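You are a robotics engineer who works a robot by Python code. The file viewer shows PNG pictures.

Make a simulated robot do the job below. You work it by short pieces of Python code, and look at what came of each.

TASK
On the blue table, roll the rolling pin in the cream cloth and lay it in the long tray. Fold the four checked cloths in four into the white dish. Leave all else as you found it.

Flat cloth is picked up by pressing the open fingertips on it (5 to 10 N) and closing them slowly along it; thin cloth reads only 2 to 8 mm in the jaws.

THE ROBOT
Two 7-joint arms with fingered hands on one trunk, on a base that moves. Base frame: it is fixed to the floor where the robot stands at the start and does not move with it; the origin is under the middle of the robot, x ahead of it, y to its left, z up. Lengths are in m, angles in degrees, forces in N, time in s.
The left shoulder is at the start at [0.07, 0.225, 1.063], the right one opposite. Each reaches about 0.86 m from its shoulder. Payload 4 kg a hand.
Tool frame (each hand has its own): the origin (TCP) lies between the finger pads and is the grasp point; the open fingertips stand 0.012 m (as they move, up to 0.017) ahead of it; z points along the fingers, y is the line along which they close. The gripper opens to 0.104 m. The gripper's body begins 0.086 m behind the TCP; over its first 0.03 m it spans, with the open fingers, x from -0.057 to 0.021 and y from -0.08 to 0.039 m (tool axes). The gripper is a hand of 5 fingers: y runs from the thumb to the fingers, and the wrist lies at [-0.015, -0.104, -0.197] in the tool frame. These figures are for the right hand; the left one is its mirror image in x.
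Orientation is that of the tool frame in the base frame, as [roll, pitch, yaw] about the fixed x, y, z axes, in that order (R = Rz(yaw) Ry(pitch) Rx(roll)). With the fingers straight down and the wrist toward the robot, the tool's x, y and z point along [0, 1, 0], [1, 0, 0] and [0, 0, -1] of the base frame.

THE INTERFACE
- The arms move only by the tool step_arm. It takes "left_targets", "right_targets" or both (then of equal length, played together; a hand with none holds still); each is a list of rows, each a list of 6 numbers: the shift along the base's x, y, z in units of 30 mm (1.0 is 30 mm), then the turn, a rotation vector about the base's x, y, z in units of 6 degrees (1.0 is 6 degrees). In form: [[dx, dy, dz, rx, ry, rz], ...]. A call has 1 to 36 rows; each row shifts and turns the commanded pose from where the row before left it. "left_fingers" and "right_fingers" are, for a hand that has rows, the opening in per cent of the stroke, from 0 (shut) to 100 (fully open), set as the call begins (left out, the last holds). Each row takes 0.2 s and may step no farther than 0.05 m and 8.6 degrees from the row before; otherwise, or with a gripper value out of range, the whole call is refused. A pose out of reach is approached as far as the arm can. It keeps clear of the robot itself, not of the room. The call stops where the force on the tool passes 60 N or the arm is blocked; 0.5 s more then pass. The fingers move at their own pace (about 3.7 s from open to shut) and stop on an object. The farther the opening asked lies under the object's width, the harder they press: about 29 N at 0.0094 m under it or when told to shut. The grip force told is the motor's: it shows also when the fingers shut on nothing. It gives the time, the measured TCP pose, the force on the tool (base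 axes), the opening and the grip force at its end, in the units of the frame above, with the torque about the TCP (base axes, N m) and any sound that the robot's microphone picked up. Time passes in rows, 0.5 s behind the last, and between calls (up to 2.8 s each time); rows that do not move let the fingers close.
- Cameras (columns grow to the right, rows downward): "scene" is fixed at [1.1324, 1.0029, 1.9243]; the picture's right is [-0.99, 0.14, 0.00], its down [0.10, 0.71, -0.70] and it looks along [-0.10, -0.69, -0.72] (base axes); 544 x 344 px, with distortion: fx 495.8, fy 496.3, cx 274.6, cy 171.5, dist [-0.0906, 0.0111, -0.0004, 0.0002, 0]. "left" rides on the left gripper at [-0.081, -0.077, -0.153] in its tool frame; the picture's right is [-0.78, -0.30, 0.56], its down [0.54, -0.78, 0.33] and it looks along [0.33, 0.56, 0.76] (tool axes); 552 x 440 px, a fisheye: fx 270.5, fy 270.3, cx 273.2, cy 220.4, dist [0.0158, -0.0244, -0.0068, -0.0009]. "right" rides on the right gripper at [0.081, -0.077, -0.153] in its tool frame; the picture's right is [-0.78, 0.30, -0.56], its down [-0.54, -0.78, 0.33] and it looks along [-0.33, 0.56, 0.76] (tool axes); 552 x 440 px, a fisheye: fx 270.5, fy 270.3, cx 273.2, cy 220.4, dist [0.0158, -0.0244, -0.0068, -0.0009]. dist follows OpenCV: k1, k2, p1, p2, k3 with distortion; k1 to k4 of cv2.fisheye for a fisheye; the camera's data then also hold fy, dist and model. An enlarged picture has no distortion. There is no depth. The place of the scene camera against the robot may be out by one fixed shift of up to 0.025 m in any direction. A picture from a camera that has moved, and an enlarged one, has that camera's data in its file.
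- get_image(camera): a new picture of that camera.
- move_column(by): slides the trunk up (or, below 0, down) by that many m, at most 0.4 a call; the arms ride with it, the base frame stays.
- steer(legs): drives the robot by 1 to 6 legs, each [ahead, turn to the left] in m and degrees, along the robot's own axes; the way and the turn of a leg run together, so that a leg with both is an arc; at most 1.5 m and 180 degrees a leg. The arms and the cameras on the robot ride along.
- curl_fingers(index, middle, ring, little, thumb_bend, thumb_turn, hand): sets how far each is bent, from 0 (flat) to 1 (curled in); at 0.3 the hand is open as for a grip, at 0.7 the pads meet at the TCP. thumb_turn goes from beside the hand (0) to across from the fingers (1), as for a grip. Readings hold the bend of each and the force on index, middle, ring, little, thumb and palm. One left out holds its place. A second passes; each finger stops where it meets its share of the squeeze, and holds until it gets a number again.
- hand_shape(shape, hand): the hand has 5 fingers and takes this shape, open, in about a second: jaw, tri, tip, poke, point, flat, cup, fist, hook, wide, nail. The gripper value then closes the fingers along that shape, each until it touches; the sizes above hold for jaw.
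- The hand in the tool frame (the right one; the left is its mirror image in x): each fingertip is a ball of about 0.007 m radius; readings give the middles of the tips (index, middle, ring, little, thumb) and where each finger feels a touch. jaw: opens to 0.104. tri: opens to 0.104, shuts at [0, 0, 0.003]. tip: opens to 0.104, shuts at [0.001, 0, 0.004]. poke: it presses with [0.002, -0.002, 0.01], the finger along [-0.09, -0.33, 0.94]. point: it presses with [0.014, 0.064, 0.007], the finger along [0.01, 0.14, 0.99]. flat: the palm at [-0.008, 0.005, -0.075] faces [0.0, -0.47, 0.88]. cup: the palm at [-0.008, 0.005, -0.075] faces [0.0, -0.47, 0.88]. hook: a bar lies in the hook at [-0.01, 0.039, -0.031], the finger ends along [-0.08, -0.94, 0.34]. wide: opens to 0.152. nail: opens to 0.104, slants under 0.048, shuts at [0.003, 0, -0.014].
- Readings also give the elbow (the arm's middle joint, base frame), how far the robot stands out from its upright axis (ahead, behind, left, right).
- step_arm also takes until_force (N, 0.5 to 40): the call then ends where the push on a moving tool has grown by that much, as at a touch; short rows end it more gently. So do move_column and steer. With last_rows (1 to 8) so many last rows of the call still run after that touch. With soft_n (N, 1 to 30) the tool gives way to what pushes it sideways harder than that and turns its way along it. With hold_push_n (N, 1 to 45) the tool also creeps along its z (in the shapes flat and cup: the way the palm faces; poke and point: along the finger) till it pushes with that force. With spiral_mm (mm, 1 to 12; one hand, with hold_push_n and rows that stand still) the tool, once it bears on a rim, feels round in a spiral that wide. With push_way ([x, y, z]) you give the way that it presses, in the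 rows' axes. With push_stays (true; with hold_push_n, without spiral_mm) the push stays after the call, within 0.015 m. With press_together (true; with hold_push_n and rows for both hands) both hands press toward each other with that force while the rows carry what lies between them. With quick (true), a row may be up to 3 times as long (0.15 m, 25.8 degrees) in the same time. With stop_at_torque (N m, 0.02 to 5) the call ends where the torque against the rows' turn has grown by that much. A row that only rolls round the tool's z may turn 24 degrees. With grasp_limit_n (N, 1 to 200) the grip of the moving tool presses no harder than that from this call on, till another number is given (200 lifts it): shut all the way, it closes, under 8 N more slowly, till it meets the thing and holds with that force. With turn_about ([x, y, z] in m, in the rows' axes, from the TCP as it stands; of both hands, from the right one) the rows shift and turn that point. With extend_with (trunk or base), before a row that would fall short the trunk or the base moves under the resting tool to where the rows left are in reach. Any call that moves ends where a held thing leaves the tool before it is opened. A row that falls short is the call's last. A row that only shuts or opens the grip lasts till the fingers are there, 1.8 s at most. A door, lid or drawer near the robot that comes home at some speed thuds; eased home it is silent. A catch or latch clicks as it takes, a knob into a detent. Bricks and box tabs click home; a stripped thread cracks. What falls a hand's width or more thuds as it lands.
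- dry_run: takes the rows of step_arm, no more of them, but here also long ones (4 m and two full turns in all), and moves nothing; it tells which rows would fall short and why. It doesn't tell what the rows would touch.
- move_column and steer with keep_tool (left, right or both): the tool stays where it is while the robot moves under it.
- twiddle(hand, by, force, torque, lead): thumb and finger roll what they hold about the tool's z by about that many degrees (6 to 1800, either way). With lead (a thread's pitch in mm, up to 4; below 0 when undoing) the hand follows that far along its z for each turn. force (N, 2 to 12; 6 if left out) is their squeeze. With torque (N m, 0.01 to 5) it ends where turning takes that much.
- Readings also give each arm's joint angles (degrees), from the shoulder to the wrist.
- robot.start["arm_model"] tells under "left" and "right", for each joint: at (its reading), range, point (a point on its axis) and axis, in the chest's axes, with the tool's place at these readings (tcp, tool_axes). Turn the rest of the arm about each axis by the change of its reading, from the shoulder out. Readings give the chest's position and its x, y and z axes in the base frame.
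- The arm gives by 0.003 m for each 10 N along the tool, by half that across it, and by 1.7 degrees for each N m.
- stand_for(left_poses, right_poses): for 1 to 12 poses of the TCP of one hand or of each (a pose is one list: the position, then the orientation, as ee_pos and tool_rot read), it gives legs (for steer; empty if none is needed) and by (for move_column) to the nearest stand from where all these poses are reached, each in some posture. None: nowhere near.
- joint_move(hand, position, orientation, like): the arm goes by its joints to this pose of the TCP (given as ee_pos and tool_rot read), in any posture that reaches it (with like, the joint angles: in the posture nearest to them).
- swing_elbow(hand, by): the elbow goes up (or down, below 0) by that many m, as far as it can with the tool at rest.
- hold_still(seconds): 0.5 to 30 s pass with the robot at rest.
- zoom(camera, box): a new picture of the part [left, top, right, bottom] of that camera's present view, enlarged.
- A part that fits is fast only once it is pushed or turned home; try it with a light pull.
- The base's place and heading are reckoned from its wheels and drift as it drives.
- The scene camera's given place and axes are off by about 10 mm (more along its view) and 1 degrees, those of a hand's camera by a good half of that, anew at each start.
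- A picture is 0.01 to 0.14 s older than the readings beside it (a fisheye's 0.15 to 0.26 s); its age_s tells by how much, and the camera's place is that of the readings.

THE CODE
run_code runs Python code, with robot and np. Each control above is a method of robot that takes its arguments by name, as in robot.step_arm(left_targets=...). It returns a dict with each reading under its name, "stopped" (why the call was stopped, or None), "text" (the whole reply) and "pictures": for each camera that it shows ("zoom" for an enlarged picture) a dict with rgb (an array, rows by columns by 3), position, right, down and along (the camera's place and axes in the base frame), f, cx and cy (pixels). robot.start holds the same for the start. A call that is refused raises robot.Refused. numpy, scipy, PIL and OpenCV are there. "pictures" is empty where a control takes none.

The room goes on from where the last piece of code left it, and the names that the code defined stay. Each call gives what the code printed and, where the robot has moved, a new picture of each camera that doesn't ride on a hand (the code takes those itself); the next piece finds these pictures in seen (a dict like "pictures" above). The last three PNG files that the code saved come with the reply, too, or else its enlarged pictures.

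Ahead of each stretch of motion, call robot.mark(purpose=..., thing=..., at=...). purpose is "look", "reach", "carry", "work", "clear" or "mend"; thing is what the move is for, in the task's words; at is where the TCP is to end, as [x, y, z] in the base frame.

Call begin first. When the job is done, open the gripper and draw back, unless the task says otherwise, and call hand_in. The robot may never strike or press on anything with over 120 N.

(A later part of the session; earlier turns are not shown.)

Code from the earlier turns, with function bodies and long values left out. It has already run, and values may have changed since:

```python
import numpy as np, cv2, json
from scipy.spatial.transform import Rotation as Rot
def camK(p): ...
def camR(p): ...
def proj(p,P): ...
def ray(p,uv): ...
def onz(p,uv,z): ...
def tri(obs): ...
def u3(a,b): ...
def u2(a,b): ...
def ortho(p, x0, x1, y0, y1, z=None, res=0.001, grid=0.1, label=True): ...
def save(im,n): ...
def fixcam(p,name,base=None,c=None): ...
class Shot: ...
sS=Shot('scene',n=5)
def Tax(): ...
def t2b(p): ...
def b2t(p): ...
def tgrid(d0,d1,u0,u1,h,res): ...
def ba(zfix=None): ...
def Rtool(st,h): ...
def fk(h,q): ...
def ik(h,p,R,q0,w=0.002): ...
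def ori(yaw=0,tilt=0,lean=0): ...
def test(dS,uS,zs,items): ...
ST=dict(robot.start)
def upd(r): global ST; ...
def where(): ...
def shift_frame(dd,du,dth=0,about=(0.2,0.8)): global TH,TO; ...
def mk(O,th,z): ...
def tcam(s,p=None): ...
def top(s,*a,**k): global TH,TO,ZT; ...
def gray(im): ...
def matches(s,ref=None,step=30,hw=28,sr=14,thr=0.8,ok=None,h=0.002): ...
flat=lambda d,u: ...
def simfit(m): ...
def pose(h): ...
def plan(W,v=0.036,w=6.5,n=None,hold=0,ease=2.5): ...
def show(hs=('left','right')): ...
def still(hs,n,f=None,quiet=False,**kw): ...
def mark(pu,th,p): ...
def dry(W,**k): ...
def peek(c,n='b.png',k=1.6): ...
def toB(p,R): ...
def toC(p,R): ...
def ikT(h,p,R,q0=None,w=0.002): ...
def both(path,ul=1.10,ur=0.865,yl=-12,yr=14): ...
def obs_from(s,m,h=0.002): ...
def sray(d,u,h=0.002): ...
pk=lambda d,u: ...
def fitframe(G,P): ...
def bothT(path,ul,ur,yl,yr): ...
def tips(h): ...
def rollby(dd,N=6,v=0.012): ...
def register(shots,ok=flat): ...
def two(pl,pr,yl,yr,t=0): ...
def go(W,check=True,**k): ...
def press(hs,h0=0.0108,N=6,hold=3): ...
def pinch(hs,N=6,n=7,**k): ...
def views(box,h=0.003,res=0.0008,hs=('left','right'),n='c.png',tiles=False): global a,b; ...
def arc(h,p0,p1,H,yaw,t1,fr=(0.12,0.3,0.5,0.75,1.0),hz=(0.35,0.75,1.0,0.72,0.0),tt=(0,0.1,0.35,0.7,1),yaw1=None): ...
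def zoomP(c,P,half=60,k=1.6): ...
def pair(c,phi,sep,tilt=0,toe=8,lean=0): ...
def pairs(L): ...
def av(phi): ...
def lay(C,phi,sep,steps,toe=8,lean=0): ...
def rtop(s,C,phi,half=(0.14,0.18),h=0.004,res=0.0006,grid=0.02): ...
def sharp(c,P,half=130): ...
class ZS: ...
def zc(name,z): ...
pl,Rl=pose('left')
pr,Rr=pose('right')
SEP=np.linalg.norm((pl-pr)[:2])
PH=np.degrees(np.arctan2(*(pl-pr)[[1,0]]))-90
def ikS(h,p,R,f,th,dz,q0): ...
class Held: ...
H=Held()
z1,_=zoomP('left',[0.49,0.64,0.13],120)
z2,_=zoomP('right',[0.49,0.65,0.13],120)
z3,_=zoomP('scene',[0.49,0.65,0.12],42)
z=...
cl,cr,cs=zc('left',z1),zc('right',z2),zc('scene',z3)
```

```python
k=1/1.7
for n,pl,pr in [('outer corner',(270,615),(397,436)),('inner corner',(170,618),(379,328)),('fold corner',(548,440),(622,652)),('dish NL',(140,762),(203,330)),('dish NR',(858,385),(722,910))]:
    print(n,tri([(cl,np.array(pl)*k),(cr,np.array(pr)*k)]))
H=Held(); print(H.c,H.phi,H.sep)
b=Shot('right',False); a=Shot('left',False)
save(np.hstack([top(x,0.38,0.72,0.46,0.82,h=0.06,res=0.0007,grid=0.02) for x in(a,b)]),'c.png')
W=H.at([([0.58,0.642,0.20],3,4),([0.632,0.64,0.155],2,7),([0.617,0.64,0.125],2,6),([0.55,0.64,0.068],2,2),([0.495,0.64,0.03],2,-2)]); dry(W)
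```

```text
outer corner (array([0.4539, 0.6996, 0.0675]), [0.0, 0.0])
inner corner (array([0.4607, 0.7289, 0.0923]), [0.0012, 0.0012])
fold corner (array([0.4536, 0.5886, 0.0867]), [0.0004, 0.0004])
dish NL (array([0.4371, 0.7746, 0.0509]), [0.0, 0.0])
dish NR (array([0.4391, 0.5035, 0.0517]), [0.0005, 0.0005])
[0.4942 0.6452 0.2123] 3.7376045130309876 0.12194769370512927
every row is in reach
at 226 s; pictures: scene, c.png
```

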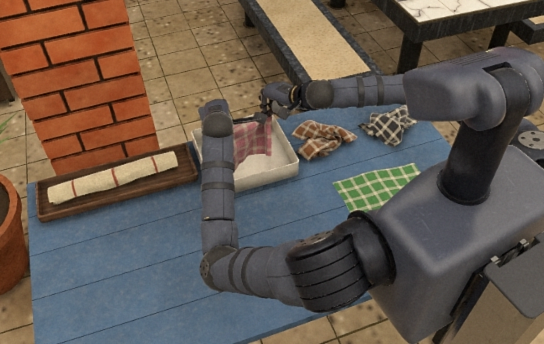

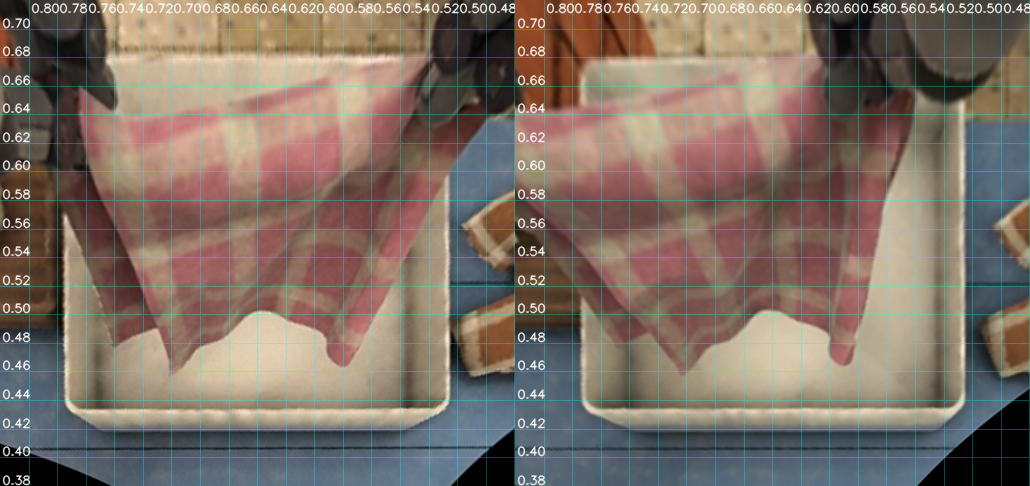

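```python
mark('carry','pink checked cloth',[0.505,0.70,0.03])
W=H.at([([0.60,0.642,0.195],3,8),([0.652,0.64,0.155],2,12),([0.648,0.64,0.134],2,12),([0.61,0.64,0.120],2,8),([0.555,0.64,0.075],2,-2),([0.515,0.64,0.042],2,-9)])
go(W,v=0.018)
print(tips('left'),tips('right'))
a=peek('left','a.png'); b=peek('right','b.png')
z,_=zoomP('scene',[0.55,0.64,0.03],70); save(cv2.resize(z['rgb'],None,fx=1.7,fy=1.7,interpolation=cv2.INTER_CUBIC),'c.png')
```

```text
["left joints allow a turn about the tool's z of: [50.0, -90.0]", "right joints allow a turn about the tool's z of: [70.0, -20.0]"]
left p [0.51   0.7006 0.044 ] yaw/tilt/lean [-8.4 10.9 -5.8] w 0.0 gf 29.3 F [1.1 0.8 1.5] ff [0.1, 0.0, 0.1, 0.0, 0.1, 0.0] q [ 41  13 -33  58  34 -42   3]
right p [0.514  0.5786 0.0445] yaw/tilt/lean [21.5 11.5  7.1] w 0.0 gf 28.9 F [ 0.6 -1.1  0.5] ff [0.1, 0.1, 0.1, 0.1, 0.0, 0.1] q [ 63  13 -88  58  30 -33  62]
t 231.4 chest z 1.2628
[[0.5132 0.6944 0.0411]
 [0.516  0.7081 0.0408]
 [0.5147 0.7268 0.0404]
 [0.5166 0.7432 0.0519]
 [0.5028 0.703  0.0396]] [[0.5078 0.5826 0.0433]
 [0.5284 0.5726 0.0393]
 [0.5223 0.5534 0.0433]
 [0.5308 0.5377 0.0512]
 [0.5187 0.5773 0.0455]]
at 232 s; pictures: scene, a.png, b.png, c.png
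```

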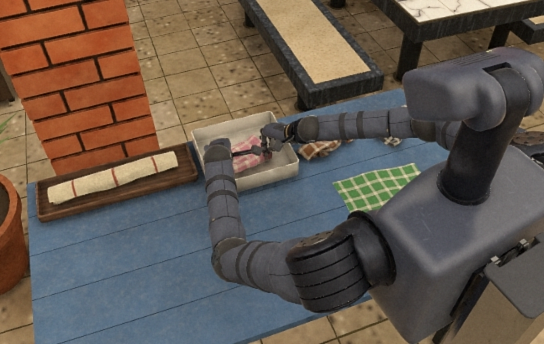

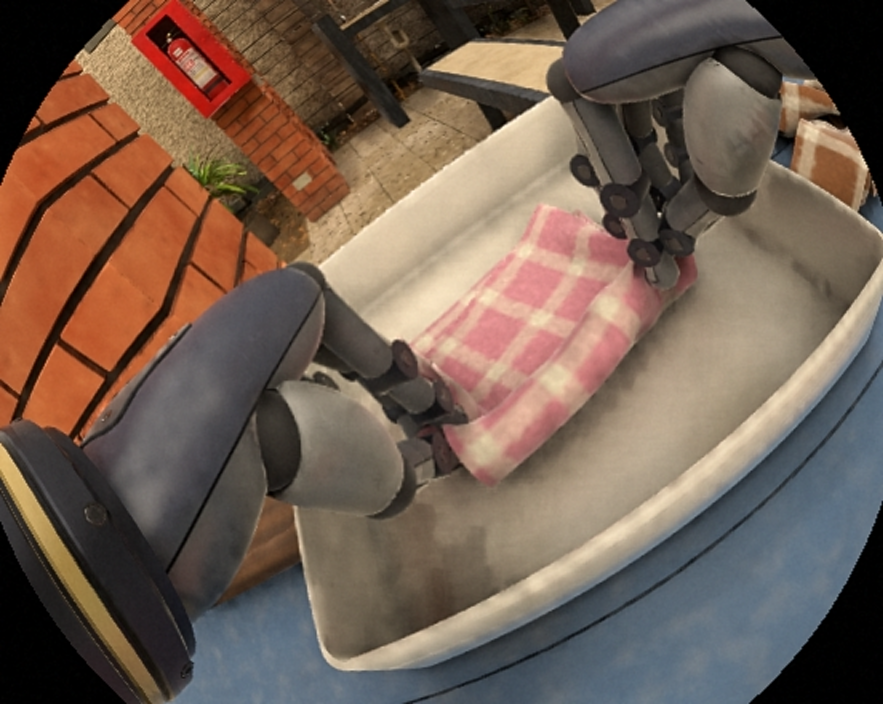

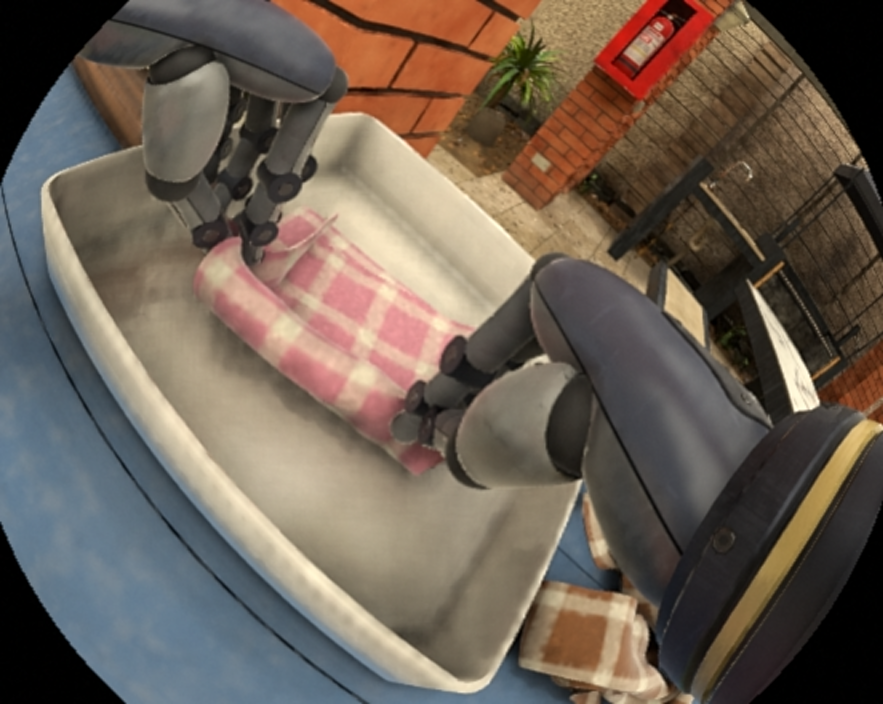

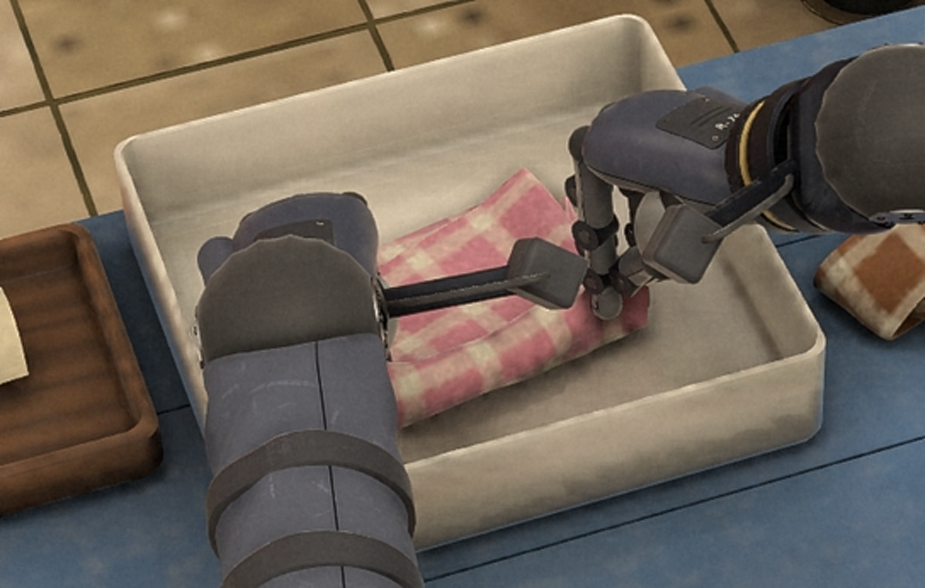

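```python
go(H.at([([0.502,0.64,0.027],2,-12)]),v=0.01,quiet=True)
mark('clear','pink checked cloth',[0.47,0.72,0.15])
go(H.at([([0.502,0.64,0.030],2,-12,0.125)]),n=6,f={'left':24,'right':24})
go(H.at([([0.498,0.64,0.07],2,-12,0.13),([0.45,0.62,0.15],0,-12,0.2)]),v=0.022)
views((0.40,0.70,0.48,0.80),h=0.012,res=0.0006)
```

```text
["left joints allow a turn about the tool's z of: [40.0, -90.0]", "right joints allow a turn about the tool's z of: [70.0, -10.0]"]
["left joints allow a turn about the tool's z of: [40.0, -90.0]", "right joints allow a turn about the tool's z of: [70.0, -10.0]"]
left p [0.5004 0.7028 0.0294] yaw/tilt/lean [-8.8  7.4 -6.6] w 0.026 gf 0.1 F [-1.   0.3  1.9] ff [0.0, 0.0, 0.0, 0.1, 0.1, 0.0] q [ 42  13 -34  56  36 -44   1]
right p [0.5034 0.5774 0.0292] yaw/tilt/lean [21.3  8.4  8.1] w 0.0255 gf 0.1 F [ 0.6 -0.3 -1.3] ff [0.0, 0.0, 0.0, 0.1, 0.0, 0.0] q [ 62  12 -89  56  35 -33  59]
t 238.5 chest z 1.2628
["left joints allow a turn about the tool's z of: [90.0, -140.0]", "right joints allow a turn about the tool's z of: [140.0, -30.0]"]
left p [0.4496 0.7204 0.1503] yaw/tilt/lean [-10.2   8.   -7. ] w 0.026 gf 0.0 F [ 0.9 -0.4 -0.6] ff [0.0, 0.0, 0.0, 0.0, 0.0, 0.0] q [ 40  24 -31  86  39 -64  11]
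right p [0.45   0.5196 0.1506] yaw/tilt/lean [18.8  8.2  8. ] w 0.0255 gf 0.0 F [ 0.4 -1.6 -0.3] ff [0.0, 0.0, 0.0, 0.1, 0.0, 0.0] q [ 69  31 -85  93  35 -54  67]
t 241.0 chest z 1.2627
at 241 s; pictures: scene, a.png, b.png, c.png
```

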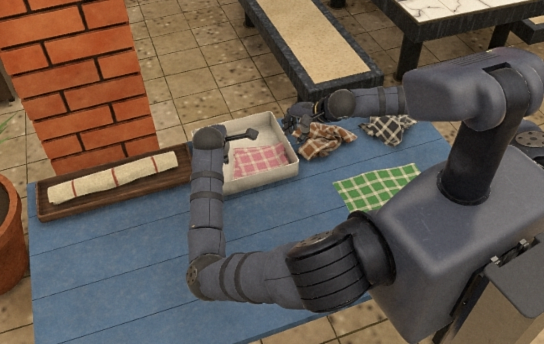

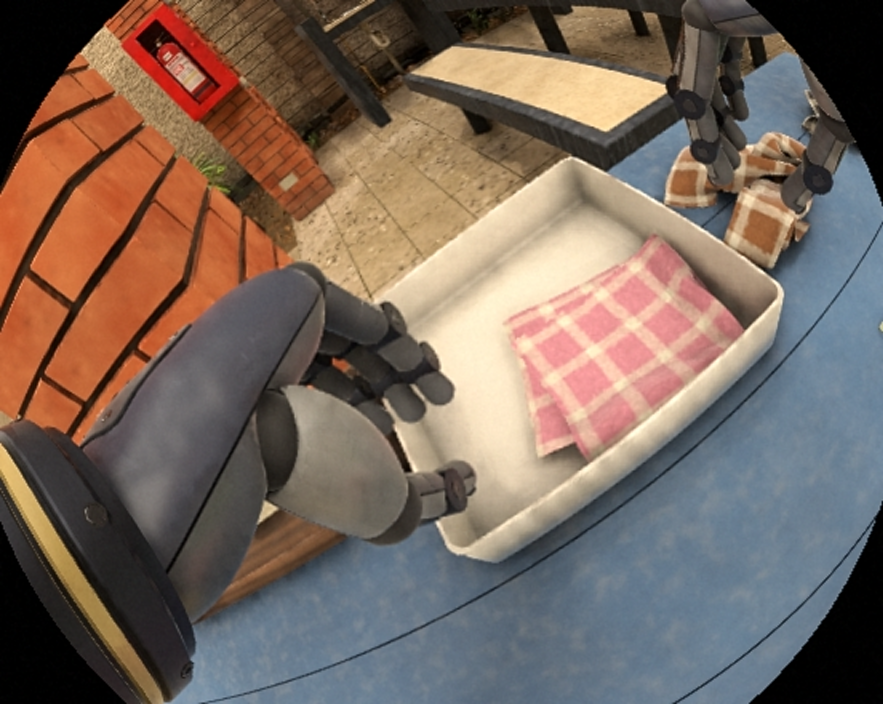

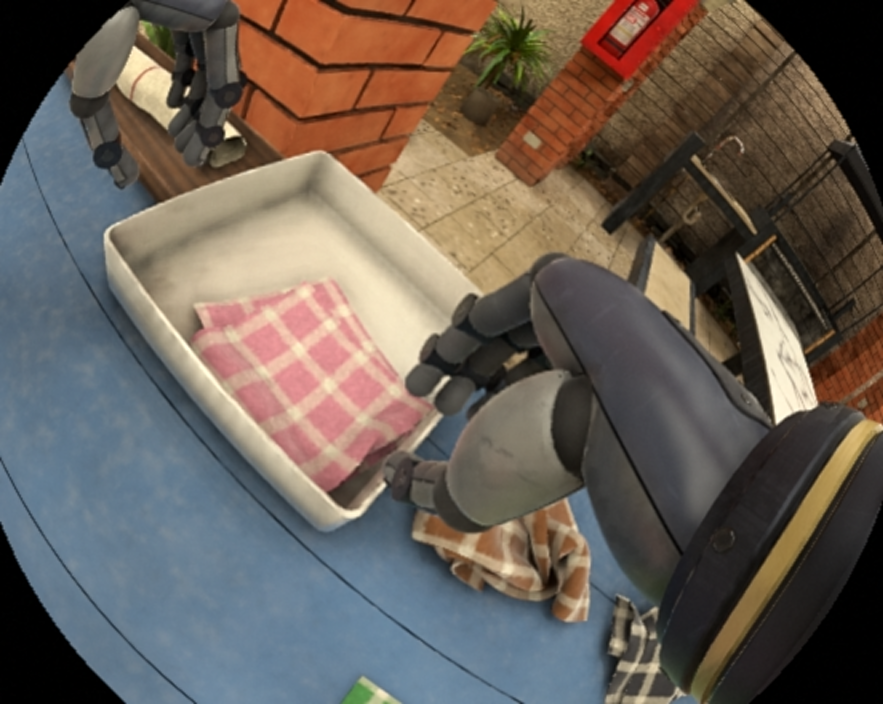

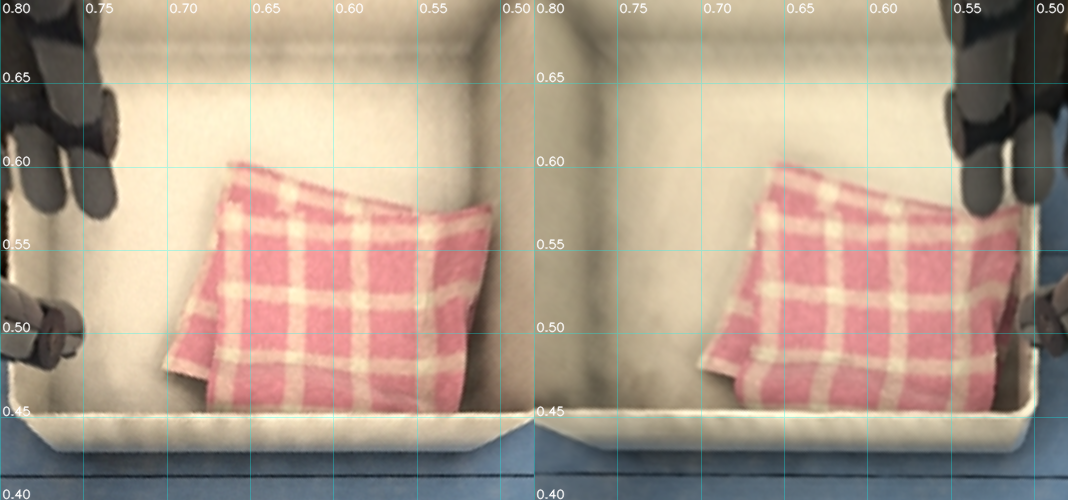

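```python
z1,_=zoomP('left',[0.52,0.61,0.02],80); z2,_=zoomP('right',[0.52,0.61,0.02],85); z3,_=zoomP('scene',[0.53,0.61,0.02],45)
for z,n in((z1,'a'),(z2,'b'),(z3,'c')): save(cv2.resize(z['rgb'],None,fx=1.7,fy=1.7,interpolation=cv2.INTER_CUBIC),n+'.png')
cl,cr,cs=zc('left',z1),zc('right',z2),zc('scene',z3)
```

```text
at 241 s; pictures: a.png, b.png, c.png
```

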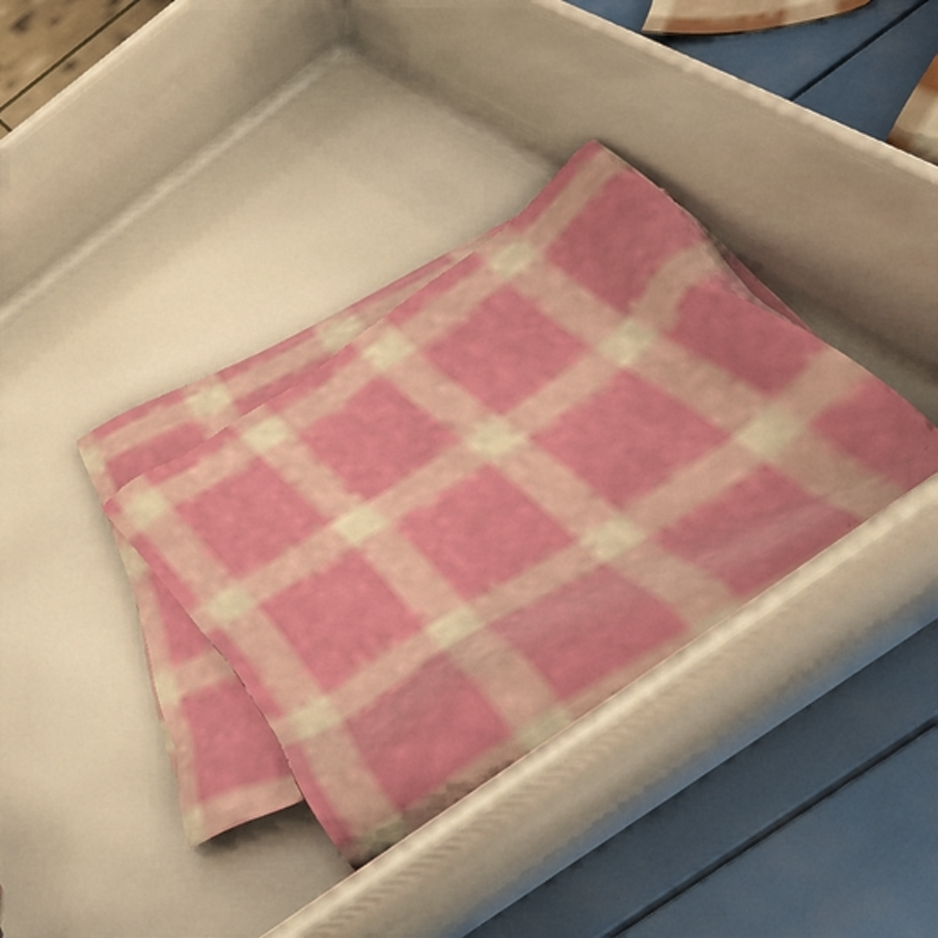

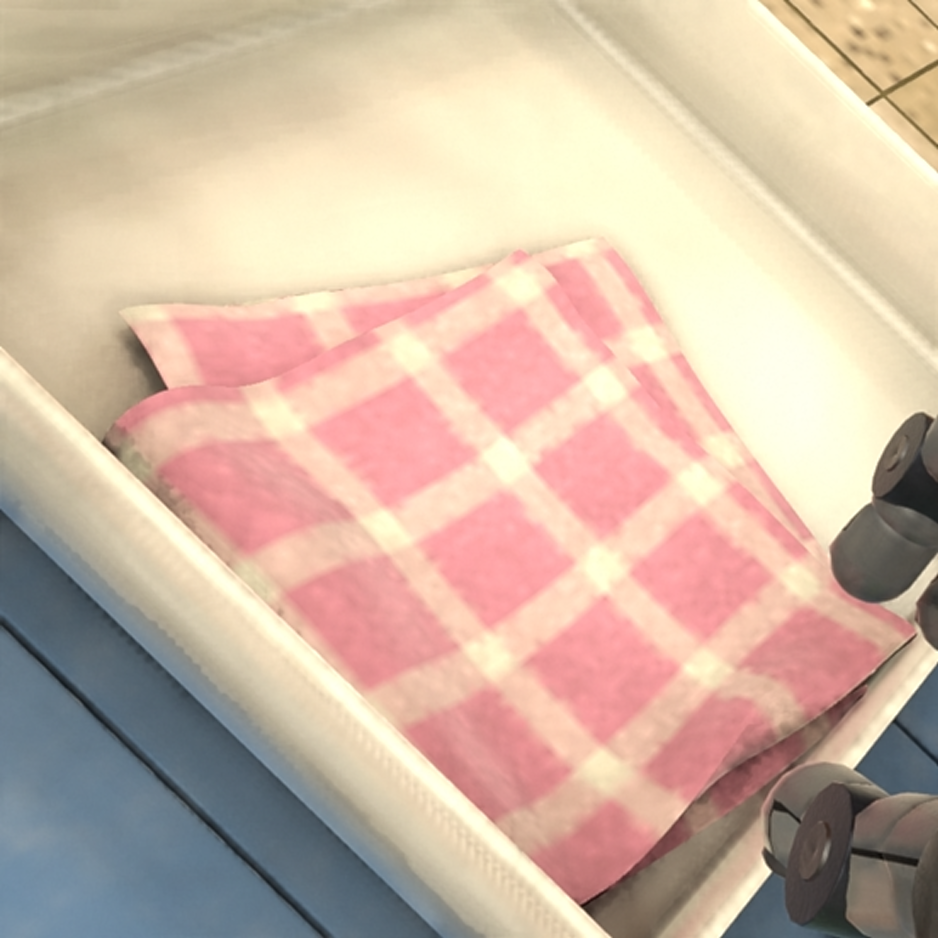

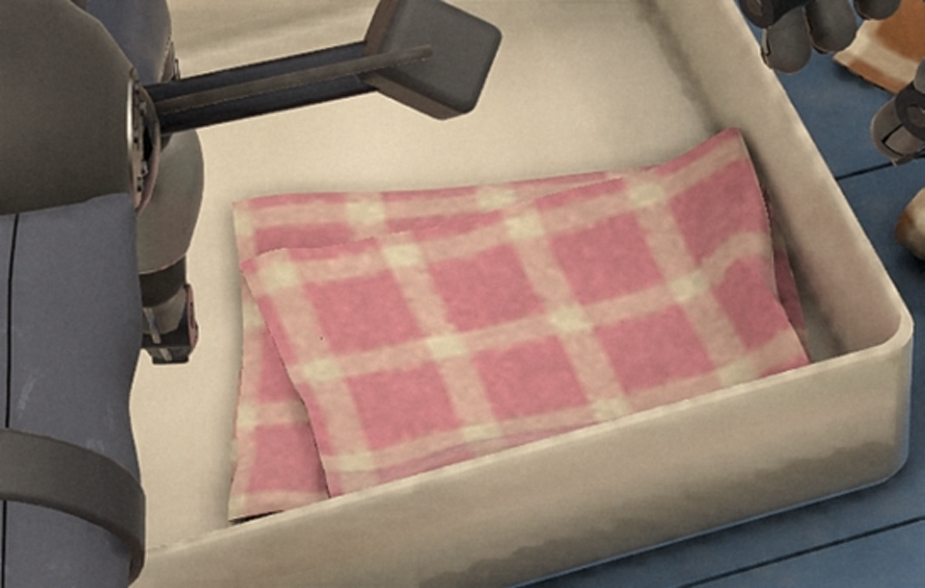

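```python
k=1/1.7
for pl,pr in [((145,507),(523,283)),((265,433),(607,385)),((392,352),(700,483)),((512,260),(800,578)),((230,607),(407,352)),((362,523),(505,463)),((493,438),(598,567)),((622,345),(698,672)),((315,720),(275,410)),((455,627),(382,527)),((610,535),(488,653)),((775,430),(603,775)),((78,442),(598,238)),((195,847),(122,310)),((597,141),(914,630))]:
    print(tri([(cl,np.array(pl)*k),(cr,np.array(pr)*k)]))
sc_=Shot('scene',n=2,box=(270,80,460,250))
save(top(sc_,0.15,0.72,0.0,0.55,h=0.002,res=0.0006),'a.png')
b=Shot('right',n=2,box=(150,250,552,440)); save(top(b,0.3,0.72,0.0,0.55,h=0.002,res=0.0006),'b.png')
```

```text
(array([0.5721, 0.6597, 0.0064]), [0.001, 0.001])
(array([0.5678, 0.6209, 0.0055]), [0.0005, 0.0005])
(array([0.5636, 0.5814, 0.007 ]), [0.001, 0.001])
(array([0.5643, 0.5419, 0.0067]), [0.0008, 0.0008])
(array([0.5288, 0.6595, 0.0058]), [0.0007, 0.0007])
(array([0.5262, 0.6197, 0.0046]), [0.0003, 0.0003])
(array([0.5226, 0.5821, 0.0059]), [0.0001, 0.0001])
(array([0.5223, 0.5439, 0.0046]), [0.001, 0.001])
(array([0.4878, 0.6616, 0.0104]), [0.0012, 0.0012])
(array([0.4861, 0.6229, 0.0098]), [0.0005, 0.0005])
(array([0.4829, 0.5831, 0.0081]), [0.0, 0.0])
(array([0.4799, 0.5427, 0.01  ]), [0.0, 0.0])
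(array([0.6108, 0.6624, 0.0016]), [0.0002, 0.0002])
(array([0.4796, 0.7024, 0.0094]), [0.0014, 0.0014])
(array([0.5705, 0.5082, 0.0178]), [0.0006, 0.0006])
at 241 s; pictures: a.png, b.png
```

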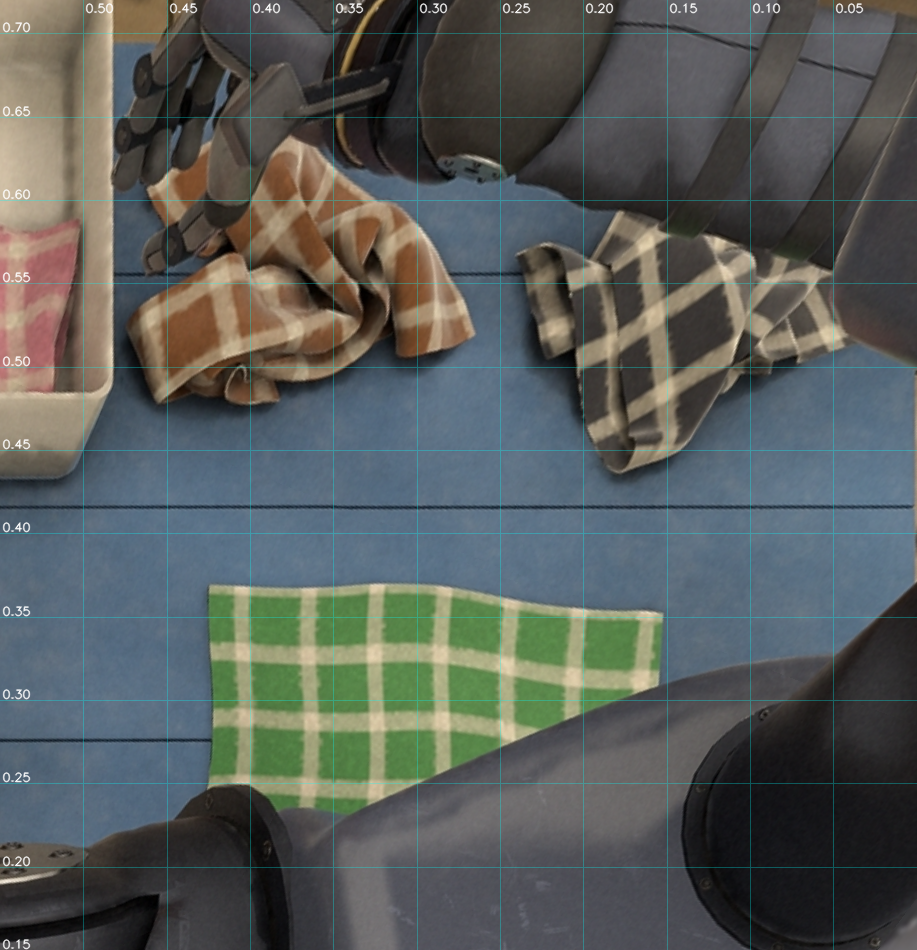

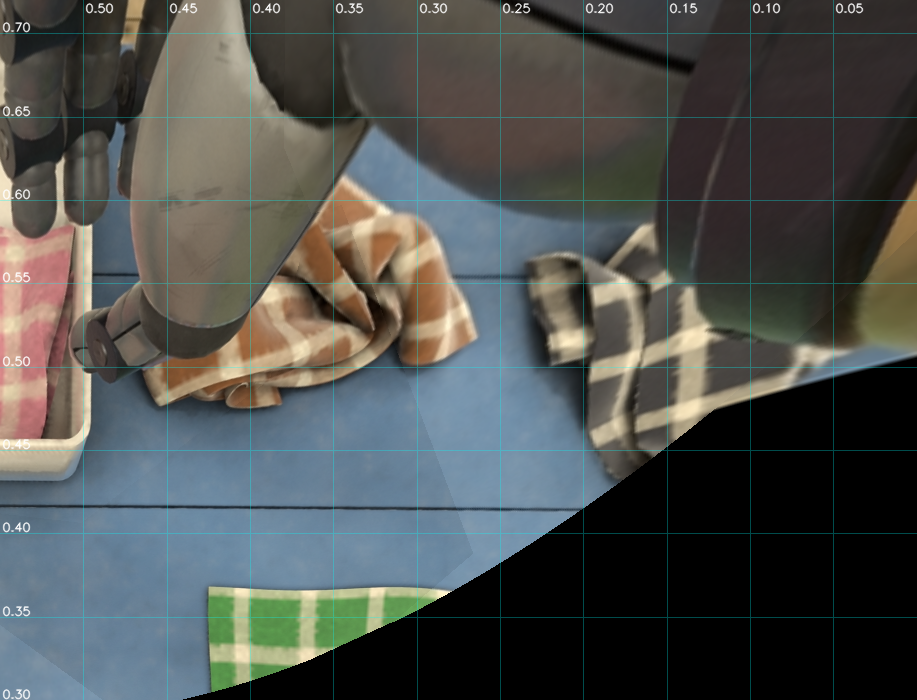

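```python
Cg=np.array([0.196,0.293,0])
for phi,C in((50,[0.25,0.45,0]),(-40,[0.25,0.40,0]),(50,[0.24,0.36,0])):
    C=np.array(C); A_=av(phi); p2=phi-90 if phi>0 else phi+90; print('phi',phi,C)
    L=[([0.33,0.42,0.14],-2,0.22,3),(Cg+[0,0,0.06],-4,0.22),(Cg+[0,0,0.012],-4,0.22),(Cg+[0.02,0.01,0.12],0,0.22),(C-0.10*A_+[0,0,0.20],phi,0.219),(C-0.10*A_+[0,0,0.17],phi,0.219),(C+0.075*A_+[0,0,0.018],phi,0.219,-20),(C+0.06*A_+[0,0,0.12],phi,0.219,-5),(C+[0,0,0.1],(phi+p2)/2,0.18),(C+[0,0,0.012],p2,0.12,3,15,9),(C+[0,0,0.19],p2/2,0.12,4,15,9),([0.65,0.64,0.15],2,0.12,30,15,9),([0.5,0.64,0.03],2,0.12,8,15,9)]
    dry(pairs(L))
```

```text
phi 50 [0.25 0.45 0.  ]
left hand would fall short: row 5, 6, 12 (row 5: the arm would meet the robot's body; short by 0.007 m and 2.0 degrees; another posture of the arm reaches the last pose; with extend_with the robot looks for a place from which the rows are in reach)
right hand would fall short: row 11 (row 11: joint 4 at its end (1 is at the shoulder); short by 0.023 m and 3.0 degrees; another posture of the arm reaches the last pose; with extend_with the robot looks for a place from which the rows are in reach)
phi -40 [0.25 0.4  0.  ]
left hand would fall short: row 12 (row 12: the arm is stretched; short by 0.017 m and 1.0 degrees; another posture of the arm reaches the last pose; with extend_with the robot looks for a place from which the rows are in reach)
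right hand would fall short: row 5, 6, 7 (row 5: joint 4 at its end (1 is at the shoulder); short by 0.209 m and 36.0 degrees; another posture of the arm reaches the last pose; with extend_with the robot looks for a place from which the rows are in reach)
phi 50 [0.24 0.36 0.  ]
left hand would fall short: row 5, 6, 7, 12 (row 5: the arm would meet the robot's body; short by 0.052 m and 16.0 degrees; another posture of the arm reaches the last pose; with extend_with the robot looks for a place from which the rows are in reach)
right hand would fall short: row 11, 12 (row 11: joint 4 at its end (1 is at the shoulder); short by 0.082 m and 9.0 degrees; another posture of the arm reaches the last pose; with extend_with the robot looks for a place from which the rows are in reach)
at 241 s; pictures: scene
```

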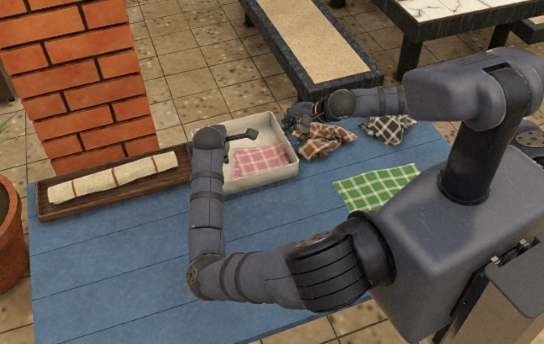

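```python
for phi,C in((45,[0.255,0.58,0]),(45,[0.255,0.52,0]),(40,[0.26,0.55,0])):
    C=np.array(C); A_=av(phi); p2=phi-90; print('phi',phi,C)
    L=[([0.33,0.42,0.14],-2,0.22,3),(Cg+[0,0,0.06],-4,0.22),(Cg+[0,0,0.012],-4,0.22),(Cg+[0.03,0.03,0.12],2,0.22),(C-0.10*A_+[0,0,0.19],phi,0.219,-8),(C-0.09*A_+[0,0,0.17],phi,0.219,-8),(C+0.075*A_+[0,0,0.018],phi,0.219,-20),(C+0.06*A_+[0,0,0.12],phi,0.219,-5),(C+[0,0,0.1],(phi+p2)/2,0.18),(C+[0,0,0.012],p2,0.12,3,15,9),(C+[0.1,0.02,0.19],p2/2,0.12,4,15,9),([0.645,0.64,0.15],2,0.12,33,15,9),([0.5,0.64,0.03],2,0.12,8,15,9)]
    dry(pairs(L))
```

```text
phi 45 [0.255 0.58  0.   ]
left hand would fall short: row 12 (row 12: the arm is stretched; short by 0.01 m and 1.0 degrees; another posture of the arm reaches the last pose; with extend_with the robot looks for a place from which the rows are in reach)
phi 45 [0.255 0.52  0.   ]
left hand would fall short: row 12 (row 12: the arm is stretched; short by 0.01 m and 1.0 degrees; another posture of the arm reaches the last pose; with extend_with the robot looks for a place from which the rows are in reach)
phi 40 [0.26 0.55 0.  ]
left hand would fall short: row 12 (row 12: the arm is stretched; short by 0.01 m and 1.0 degrees; another posture of the arm reaches the last pose; with extend_with the robot looks for a place from which the rows are in reach)
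at 241 s; pictures: scene
```

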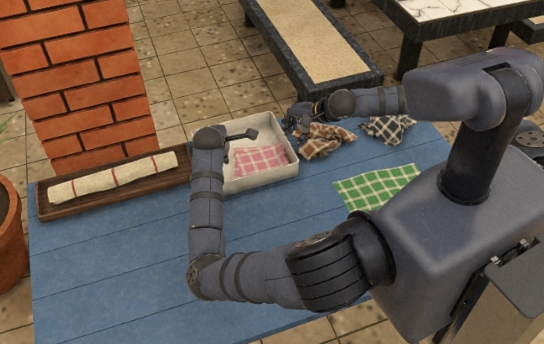

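```python
mark('reach','green checked cloth',pair(Cg+[0,0,0.012],-4,0.22)[0][0])
go(pairs([([0.33,0.44,0.145],-2,0.22,3),(Cg+[0.01,0.01,0.085],-4,0.22)]),f={'left':32,'right':32})
a=Shot('left',False); b=Shot('right',False)
gk=lambda d,u:0.04<d<0.37 and 0.16<u<0.44
for s_ in(a,b): print(simfit(matches(s_,ok=gk,step=25,h=0.0015)))
save(np.hstack([rtop(s_,Cg,-4,half=(0.2,0.18),h=0.0015,res=0.0007) for s_ in(sS,a,b)]),'c.png')
```

```text
["left joints allow a turn about the tool's z of: [180.0, -20.0]", "right joints allow a turn about the tool's z of: [100.0, -30.0]"]
left p [0.2142 0.4122 0.0851] yaw/tilt/lean [-12.    0.1   0.2] w 0.0329 gf 0.1 F [ 0.5 -0.7  0. ] ff [0.0, 0.1, 0.1, 0.0, 0.1, 0.0] q [ 25   0 -68 108  -4 -93  50]
right p [0.1989 0.1928 0.0846] yaw/tilt/lean [ 4.5 -0.1 -0. ] w 0.0321 gf 0.1 F [ 0.7 -1.  -1.3] ff [0.0, 0.0, 0.0, 0.0, 0.0, 0.0] q [ 47  92 -96 138   6 -49  89]
t 244.5 chest z 1.2632
{'n': 113, 'c': (np.float64(0.227), np.float64(0.311)), 'd': (np.float64(0.0009), np.float64(-0.0004)), 'rot': np.float64(0.08), 'scale': np.float64(1.0021), 'rms': 0.0003}
{'n': 114, 'c': (np.float64(0.227), np.float64(0.3)), 'd': (np.float64(-0.001), np.float64(-0.0003)), 'rot': np.float64(0.14), 'scale': np.float64(0.9926), 'rms': 0.0002}
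at 244 s; pictures: scene, c.png
```

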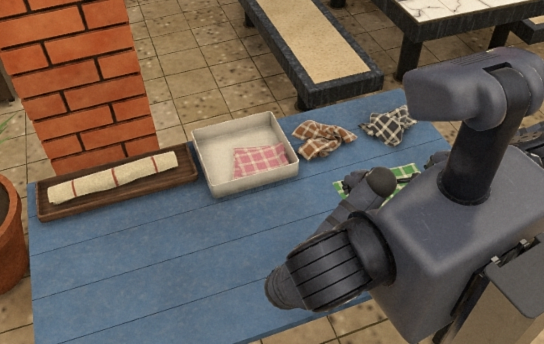

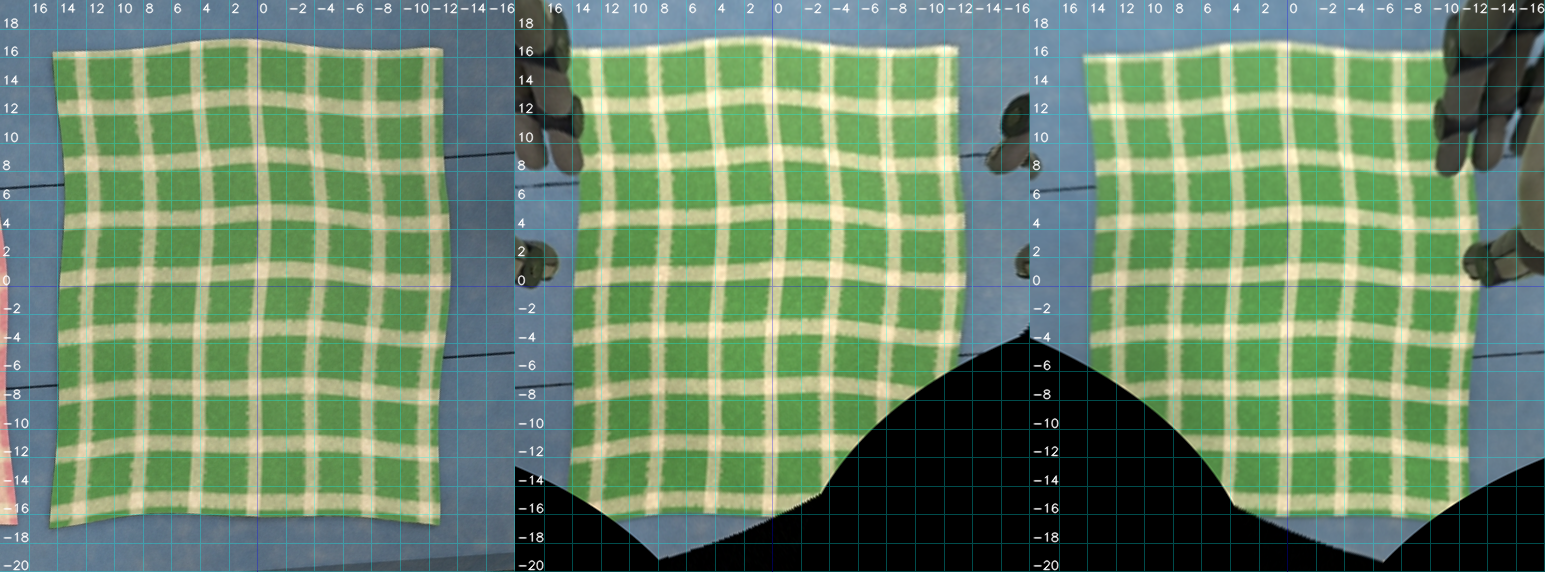

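```python
Cg2=Cg-0.001*av(-4)+0.002*av(86)
go(pairs([(Cg2+[0,0,0.014],-4,0.22)]),v=0.022,quiet=True)
press(['left','right'],h0=0.0102,N=6,hold=3); pinch(['left','right'],N=6,n=8)
a=peek('left','a.png')
mark('work','green checked cloth',pair(np.array([0.255,0.54,0.018])+0.075*av(45),45,0.219)[0][0])
H=Held()
go(H.at([(H.c+[0,0,0.06],H.phi,0,H.sep-0.002)]),v=0.015)
a=peek('left','b.png'); b=peek('right','c.png')
```

```text
["left joints allow a turn about the tool's z of: [160.0, -20.0]", "right joints allow a turn about the tool's z of: [110.0, -30.0]"]
["left joints allow a turn about the tool's z of: [160.0, -20.0]", "right joints allow a turn about the tool's z of: [110.0, -30.0]"]
left p [0.2027 0.4047 0.0119] yaw/tilt/lean [-12.    0.1  -0.4] w 0.0323 gf 0.2 F [-0.1  0.7  6. ] ff [0.0, 0.0, 0.0, 0.1, 0.0, 0.1] q [ 20   2 -71  99  -9 -81  54]
right p [0.1871 0.1865 0.011 ] yaw/tilt/lean [ 4.  -0.1  0. ] w 0.0334 gf 0.2 F [ 0.2 -1.   7.6] ff [0.1, 0.0, 0.0, 0.0, 0.0, 0.1] q [  39   84 -100  128  -10  -48  102]
t 247.6 chest z 1.2632
["left joints allow a turn about the tool's z of: [160.0, -20.0]", "right joints allow a turn about the tool's z of: [110.0, -30.0]"]
left p [0.2021 0.403  0.0113] yaw/tilt/lean [-12.2  -0.   -0.7] w 0.0 gf 28.5 F [-0.8 -2.4  7.3] ff [0.0, 0.0, 0.1, 0.1, 0.0, 0.1] q [ 20   2 -71  99  -9 -81  54]
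right p [0.1875 0.188  0.0111] yaw/tilt/lean [3.8 0.2 0.2] w 0.0 gf 28.9 F [0.3 2.2 6.6] ff [0.1, 0.1, 0.0, 0.1, 0.1, 0.0] q [  39   83 -100  128  -11  -48  103]
t 251.3 chest z 1.2632
left [[-0.0072, 0.0029, 0.0046], [0.0078, 0.0026, 0.0026], [0.0288, -0.0014, -0.0004], [0.001, -0.0062, 0.0021]]
right [[0.006, -0.0007, 0.0031], [-0.0112, -0.0028, 0.0025], [-0.0276, -0.0006, -0.0002], [-0.0004, -0.0066, 0.0003]]
STOPPED: stopped in row 5 (right hand): the held thing left the tool; the commanded pose is now the measured one
["left joints allow a turn about the tool's z of: [170.0, -20.0]", "right joints allow a turn about the tool's z of: [100.0, -30.0]", 'stopped in row 5 (right hand): the held thing left the tool; the commanded pose is now the measured one']
left p [0.2023 0.4044 0.0452] yaw/tilt/lean [-12.1  -0.3  -0.4] w 0.0 gf 28.9 F [ 0.3  0.3 -0.6] ff [0.0, 0.0, 0.1, 0.0, 0.0, 0.0] q [ 21   1 -70 104  -8 -87  51]
right p [0.1879 0.1858 0.0456] yaw/tilt/lean [ 3.6 -0.   0.1] w 0.0 gf 29.5 F [-0.5 -0.9 -1.3] ff [0.0, 0.0, 0.0, 0.1, 0.1, 0.0] q [ 41  88 -98 134  -5 -48  98]
t 252.5 chest z 1.2631
at 253 s; pictures: scene, a.png, b.png, c.png
```

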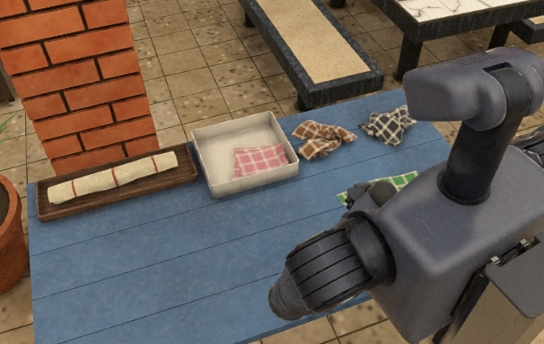

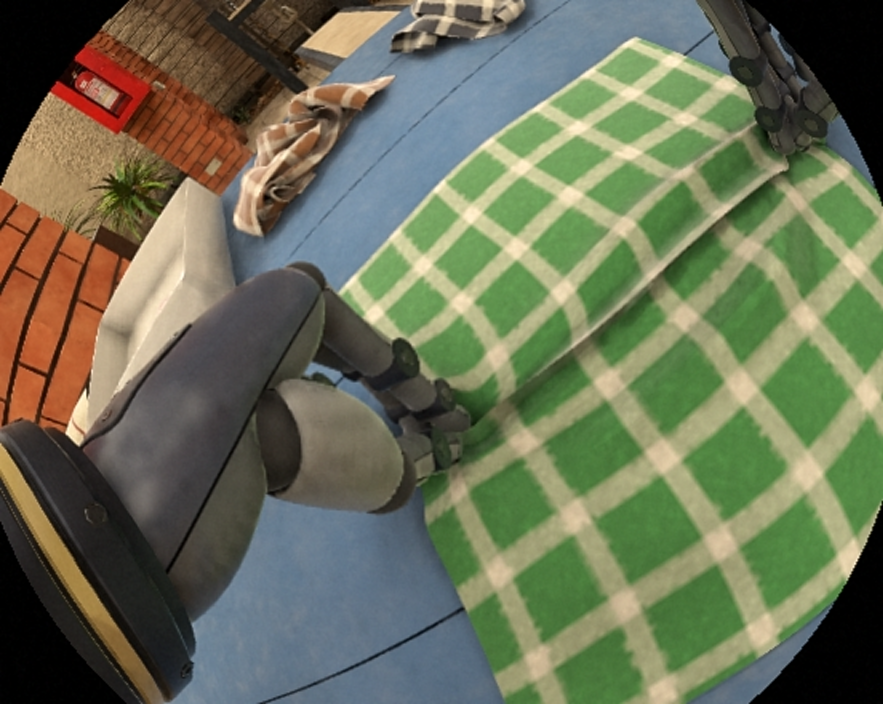

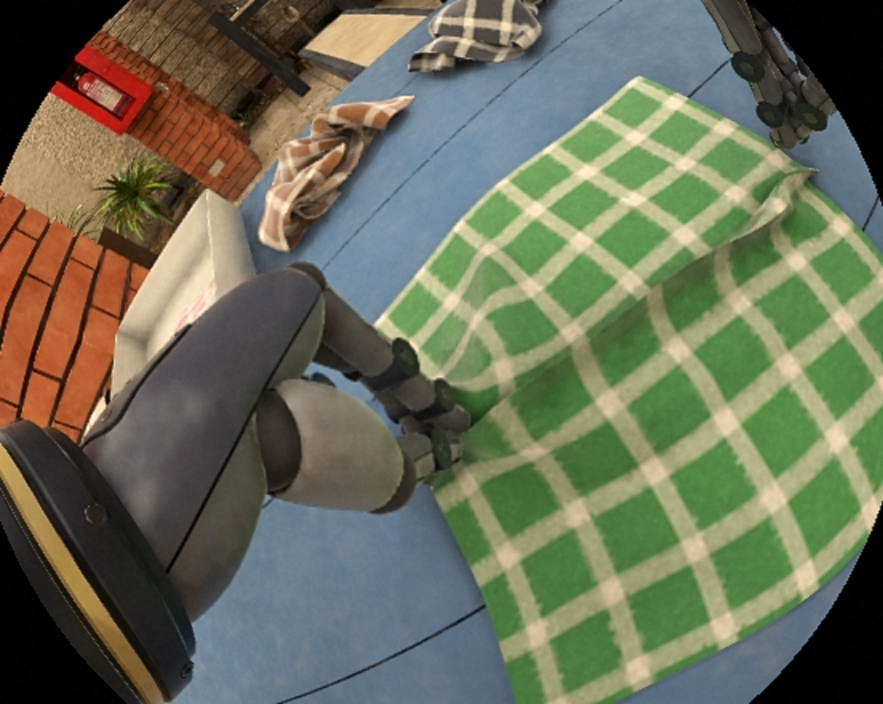

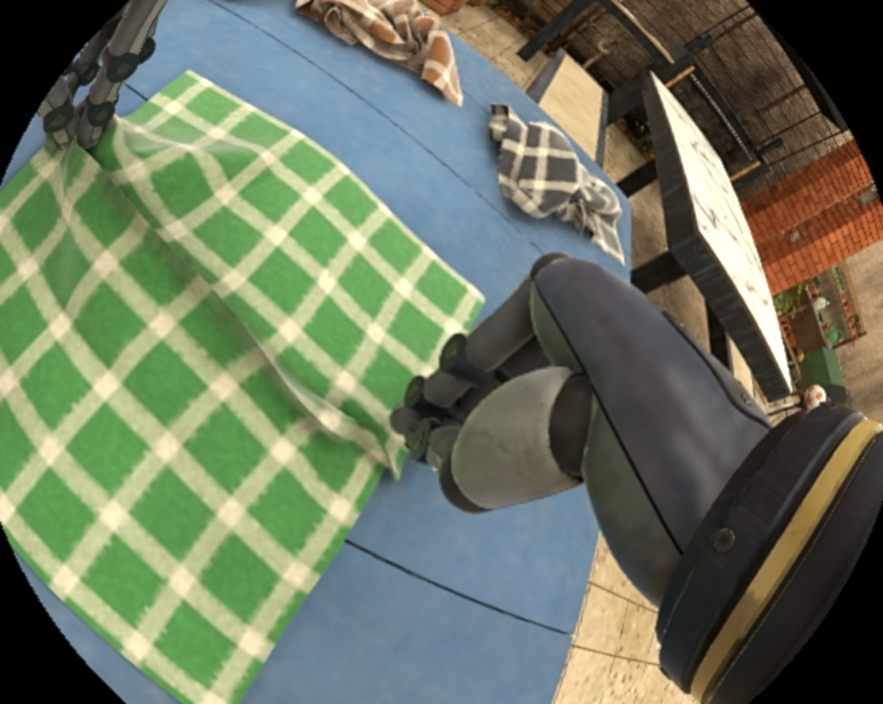

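```python
a=sharp('left',Cg,170); b=sharp('right',Cg,170)
save(np.hstack([rtop(s_,Cg,-4,half=(0.2,0.18),h=0.0015,res=0.0006) for s_ in(a,b)]),'c.png')
print(ST['right_fingertips'],ST['left_fingertips'])
```

```text
[[0.0071, 0.0005, 0.0029], [-0.0112, -0.0028, 0.0025], [-0.0276, -0.0006, -0.0002], [-0.043, 0.0021, -0.0121], [-0.0015, -0.0024, -0.0005]] [[-0.0072, 0.0029, 0.0046], [0.0081, 0.0023, 0.0043], [0.0288, -0.0014, -0.0004], [0.0423, 0.0024, -0.0122], [0.001, -0.0062, 0.0021]]
at 253 s; pictures: c.png
```

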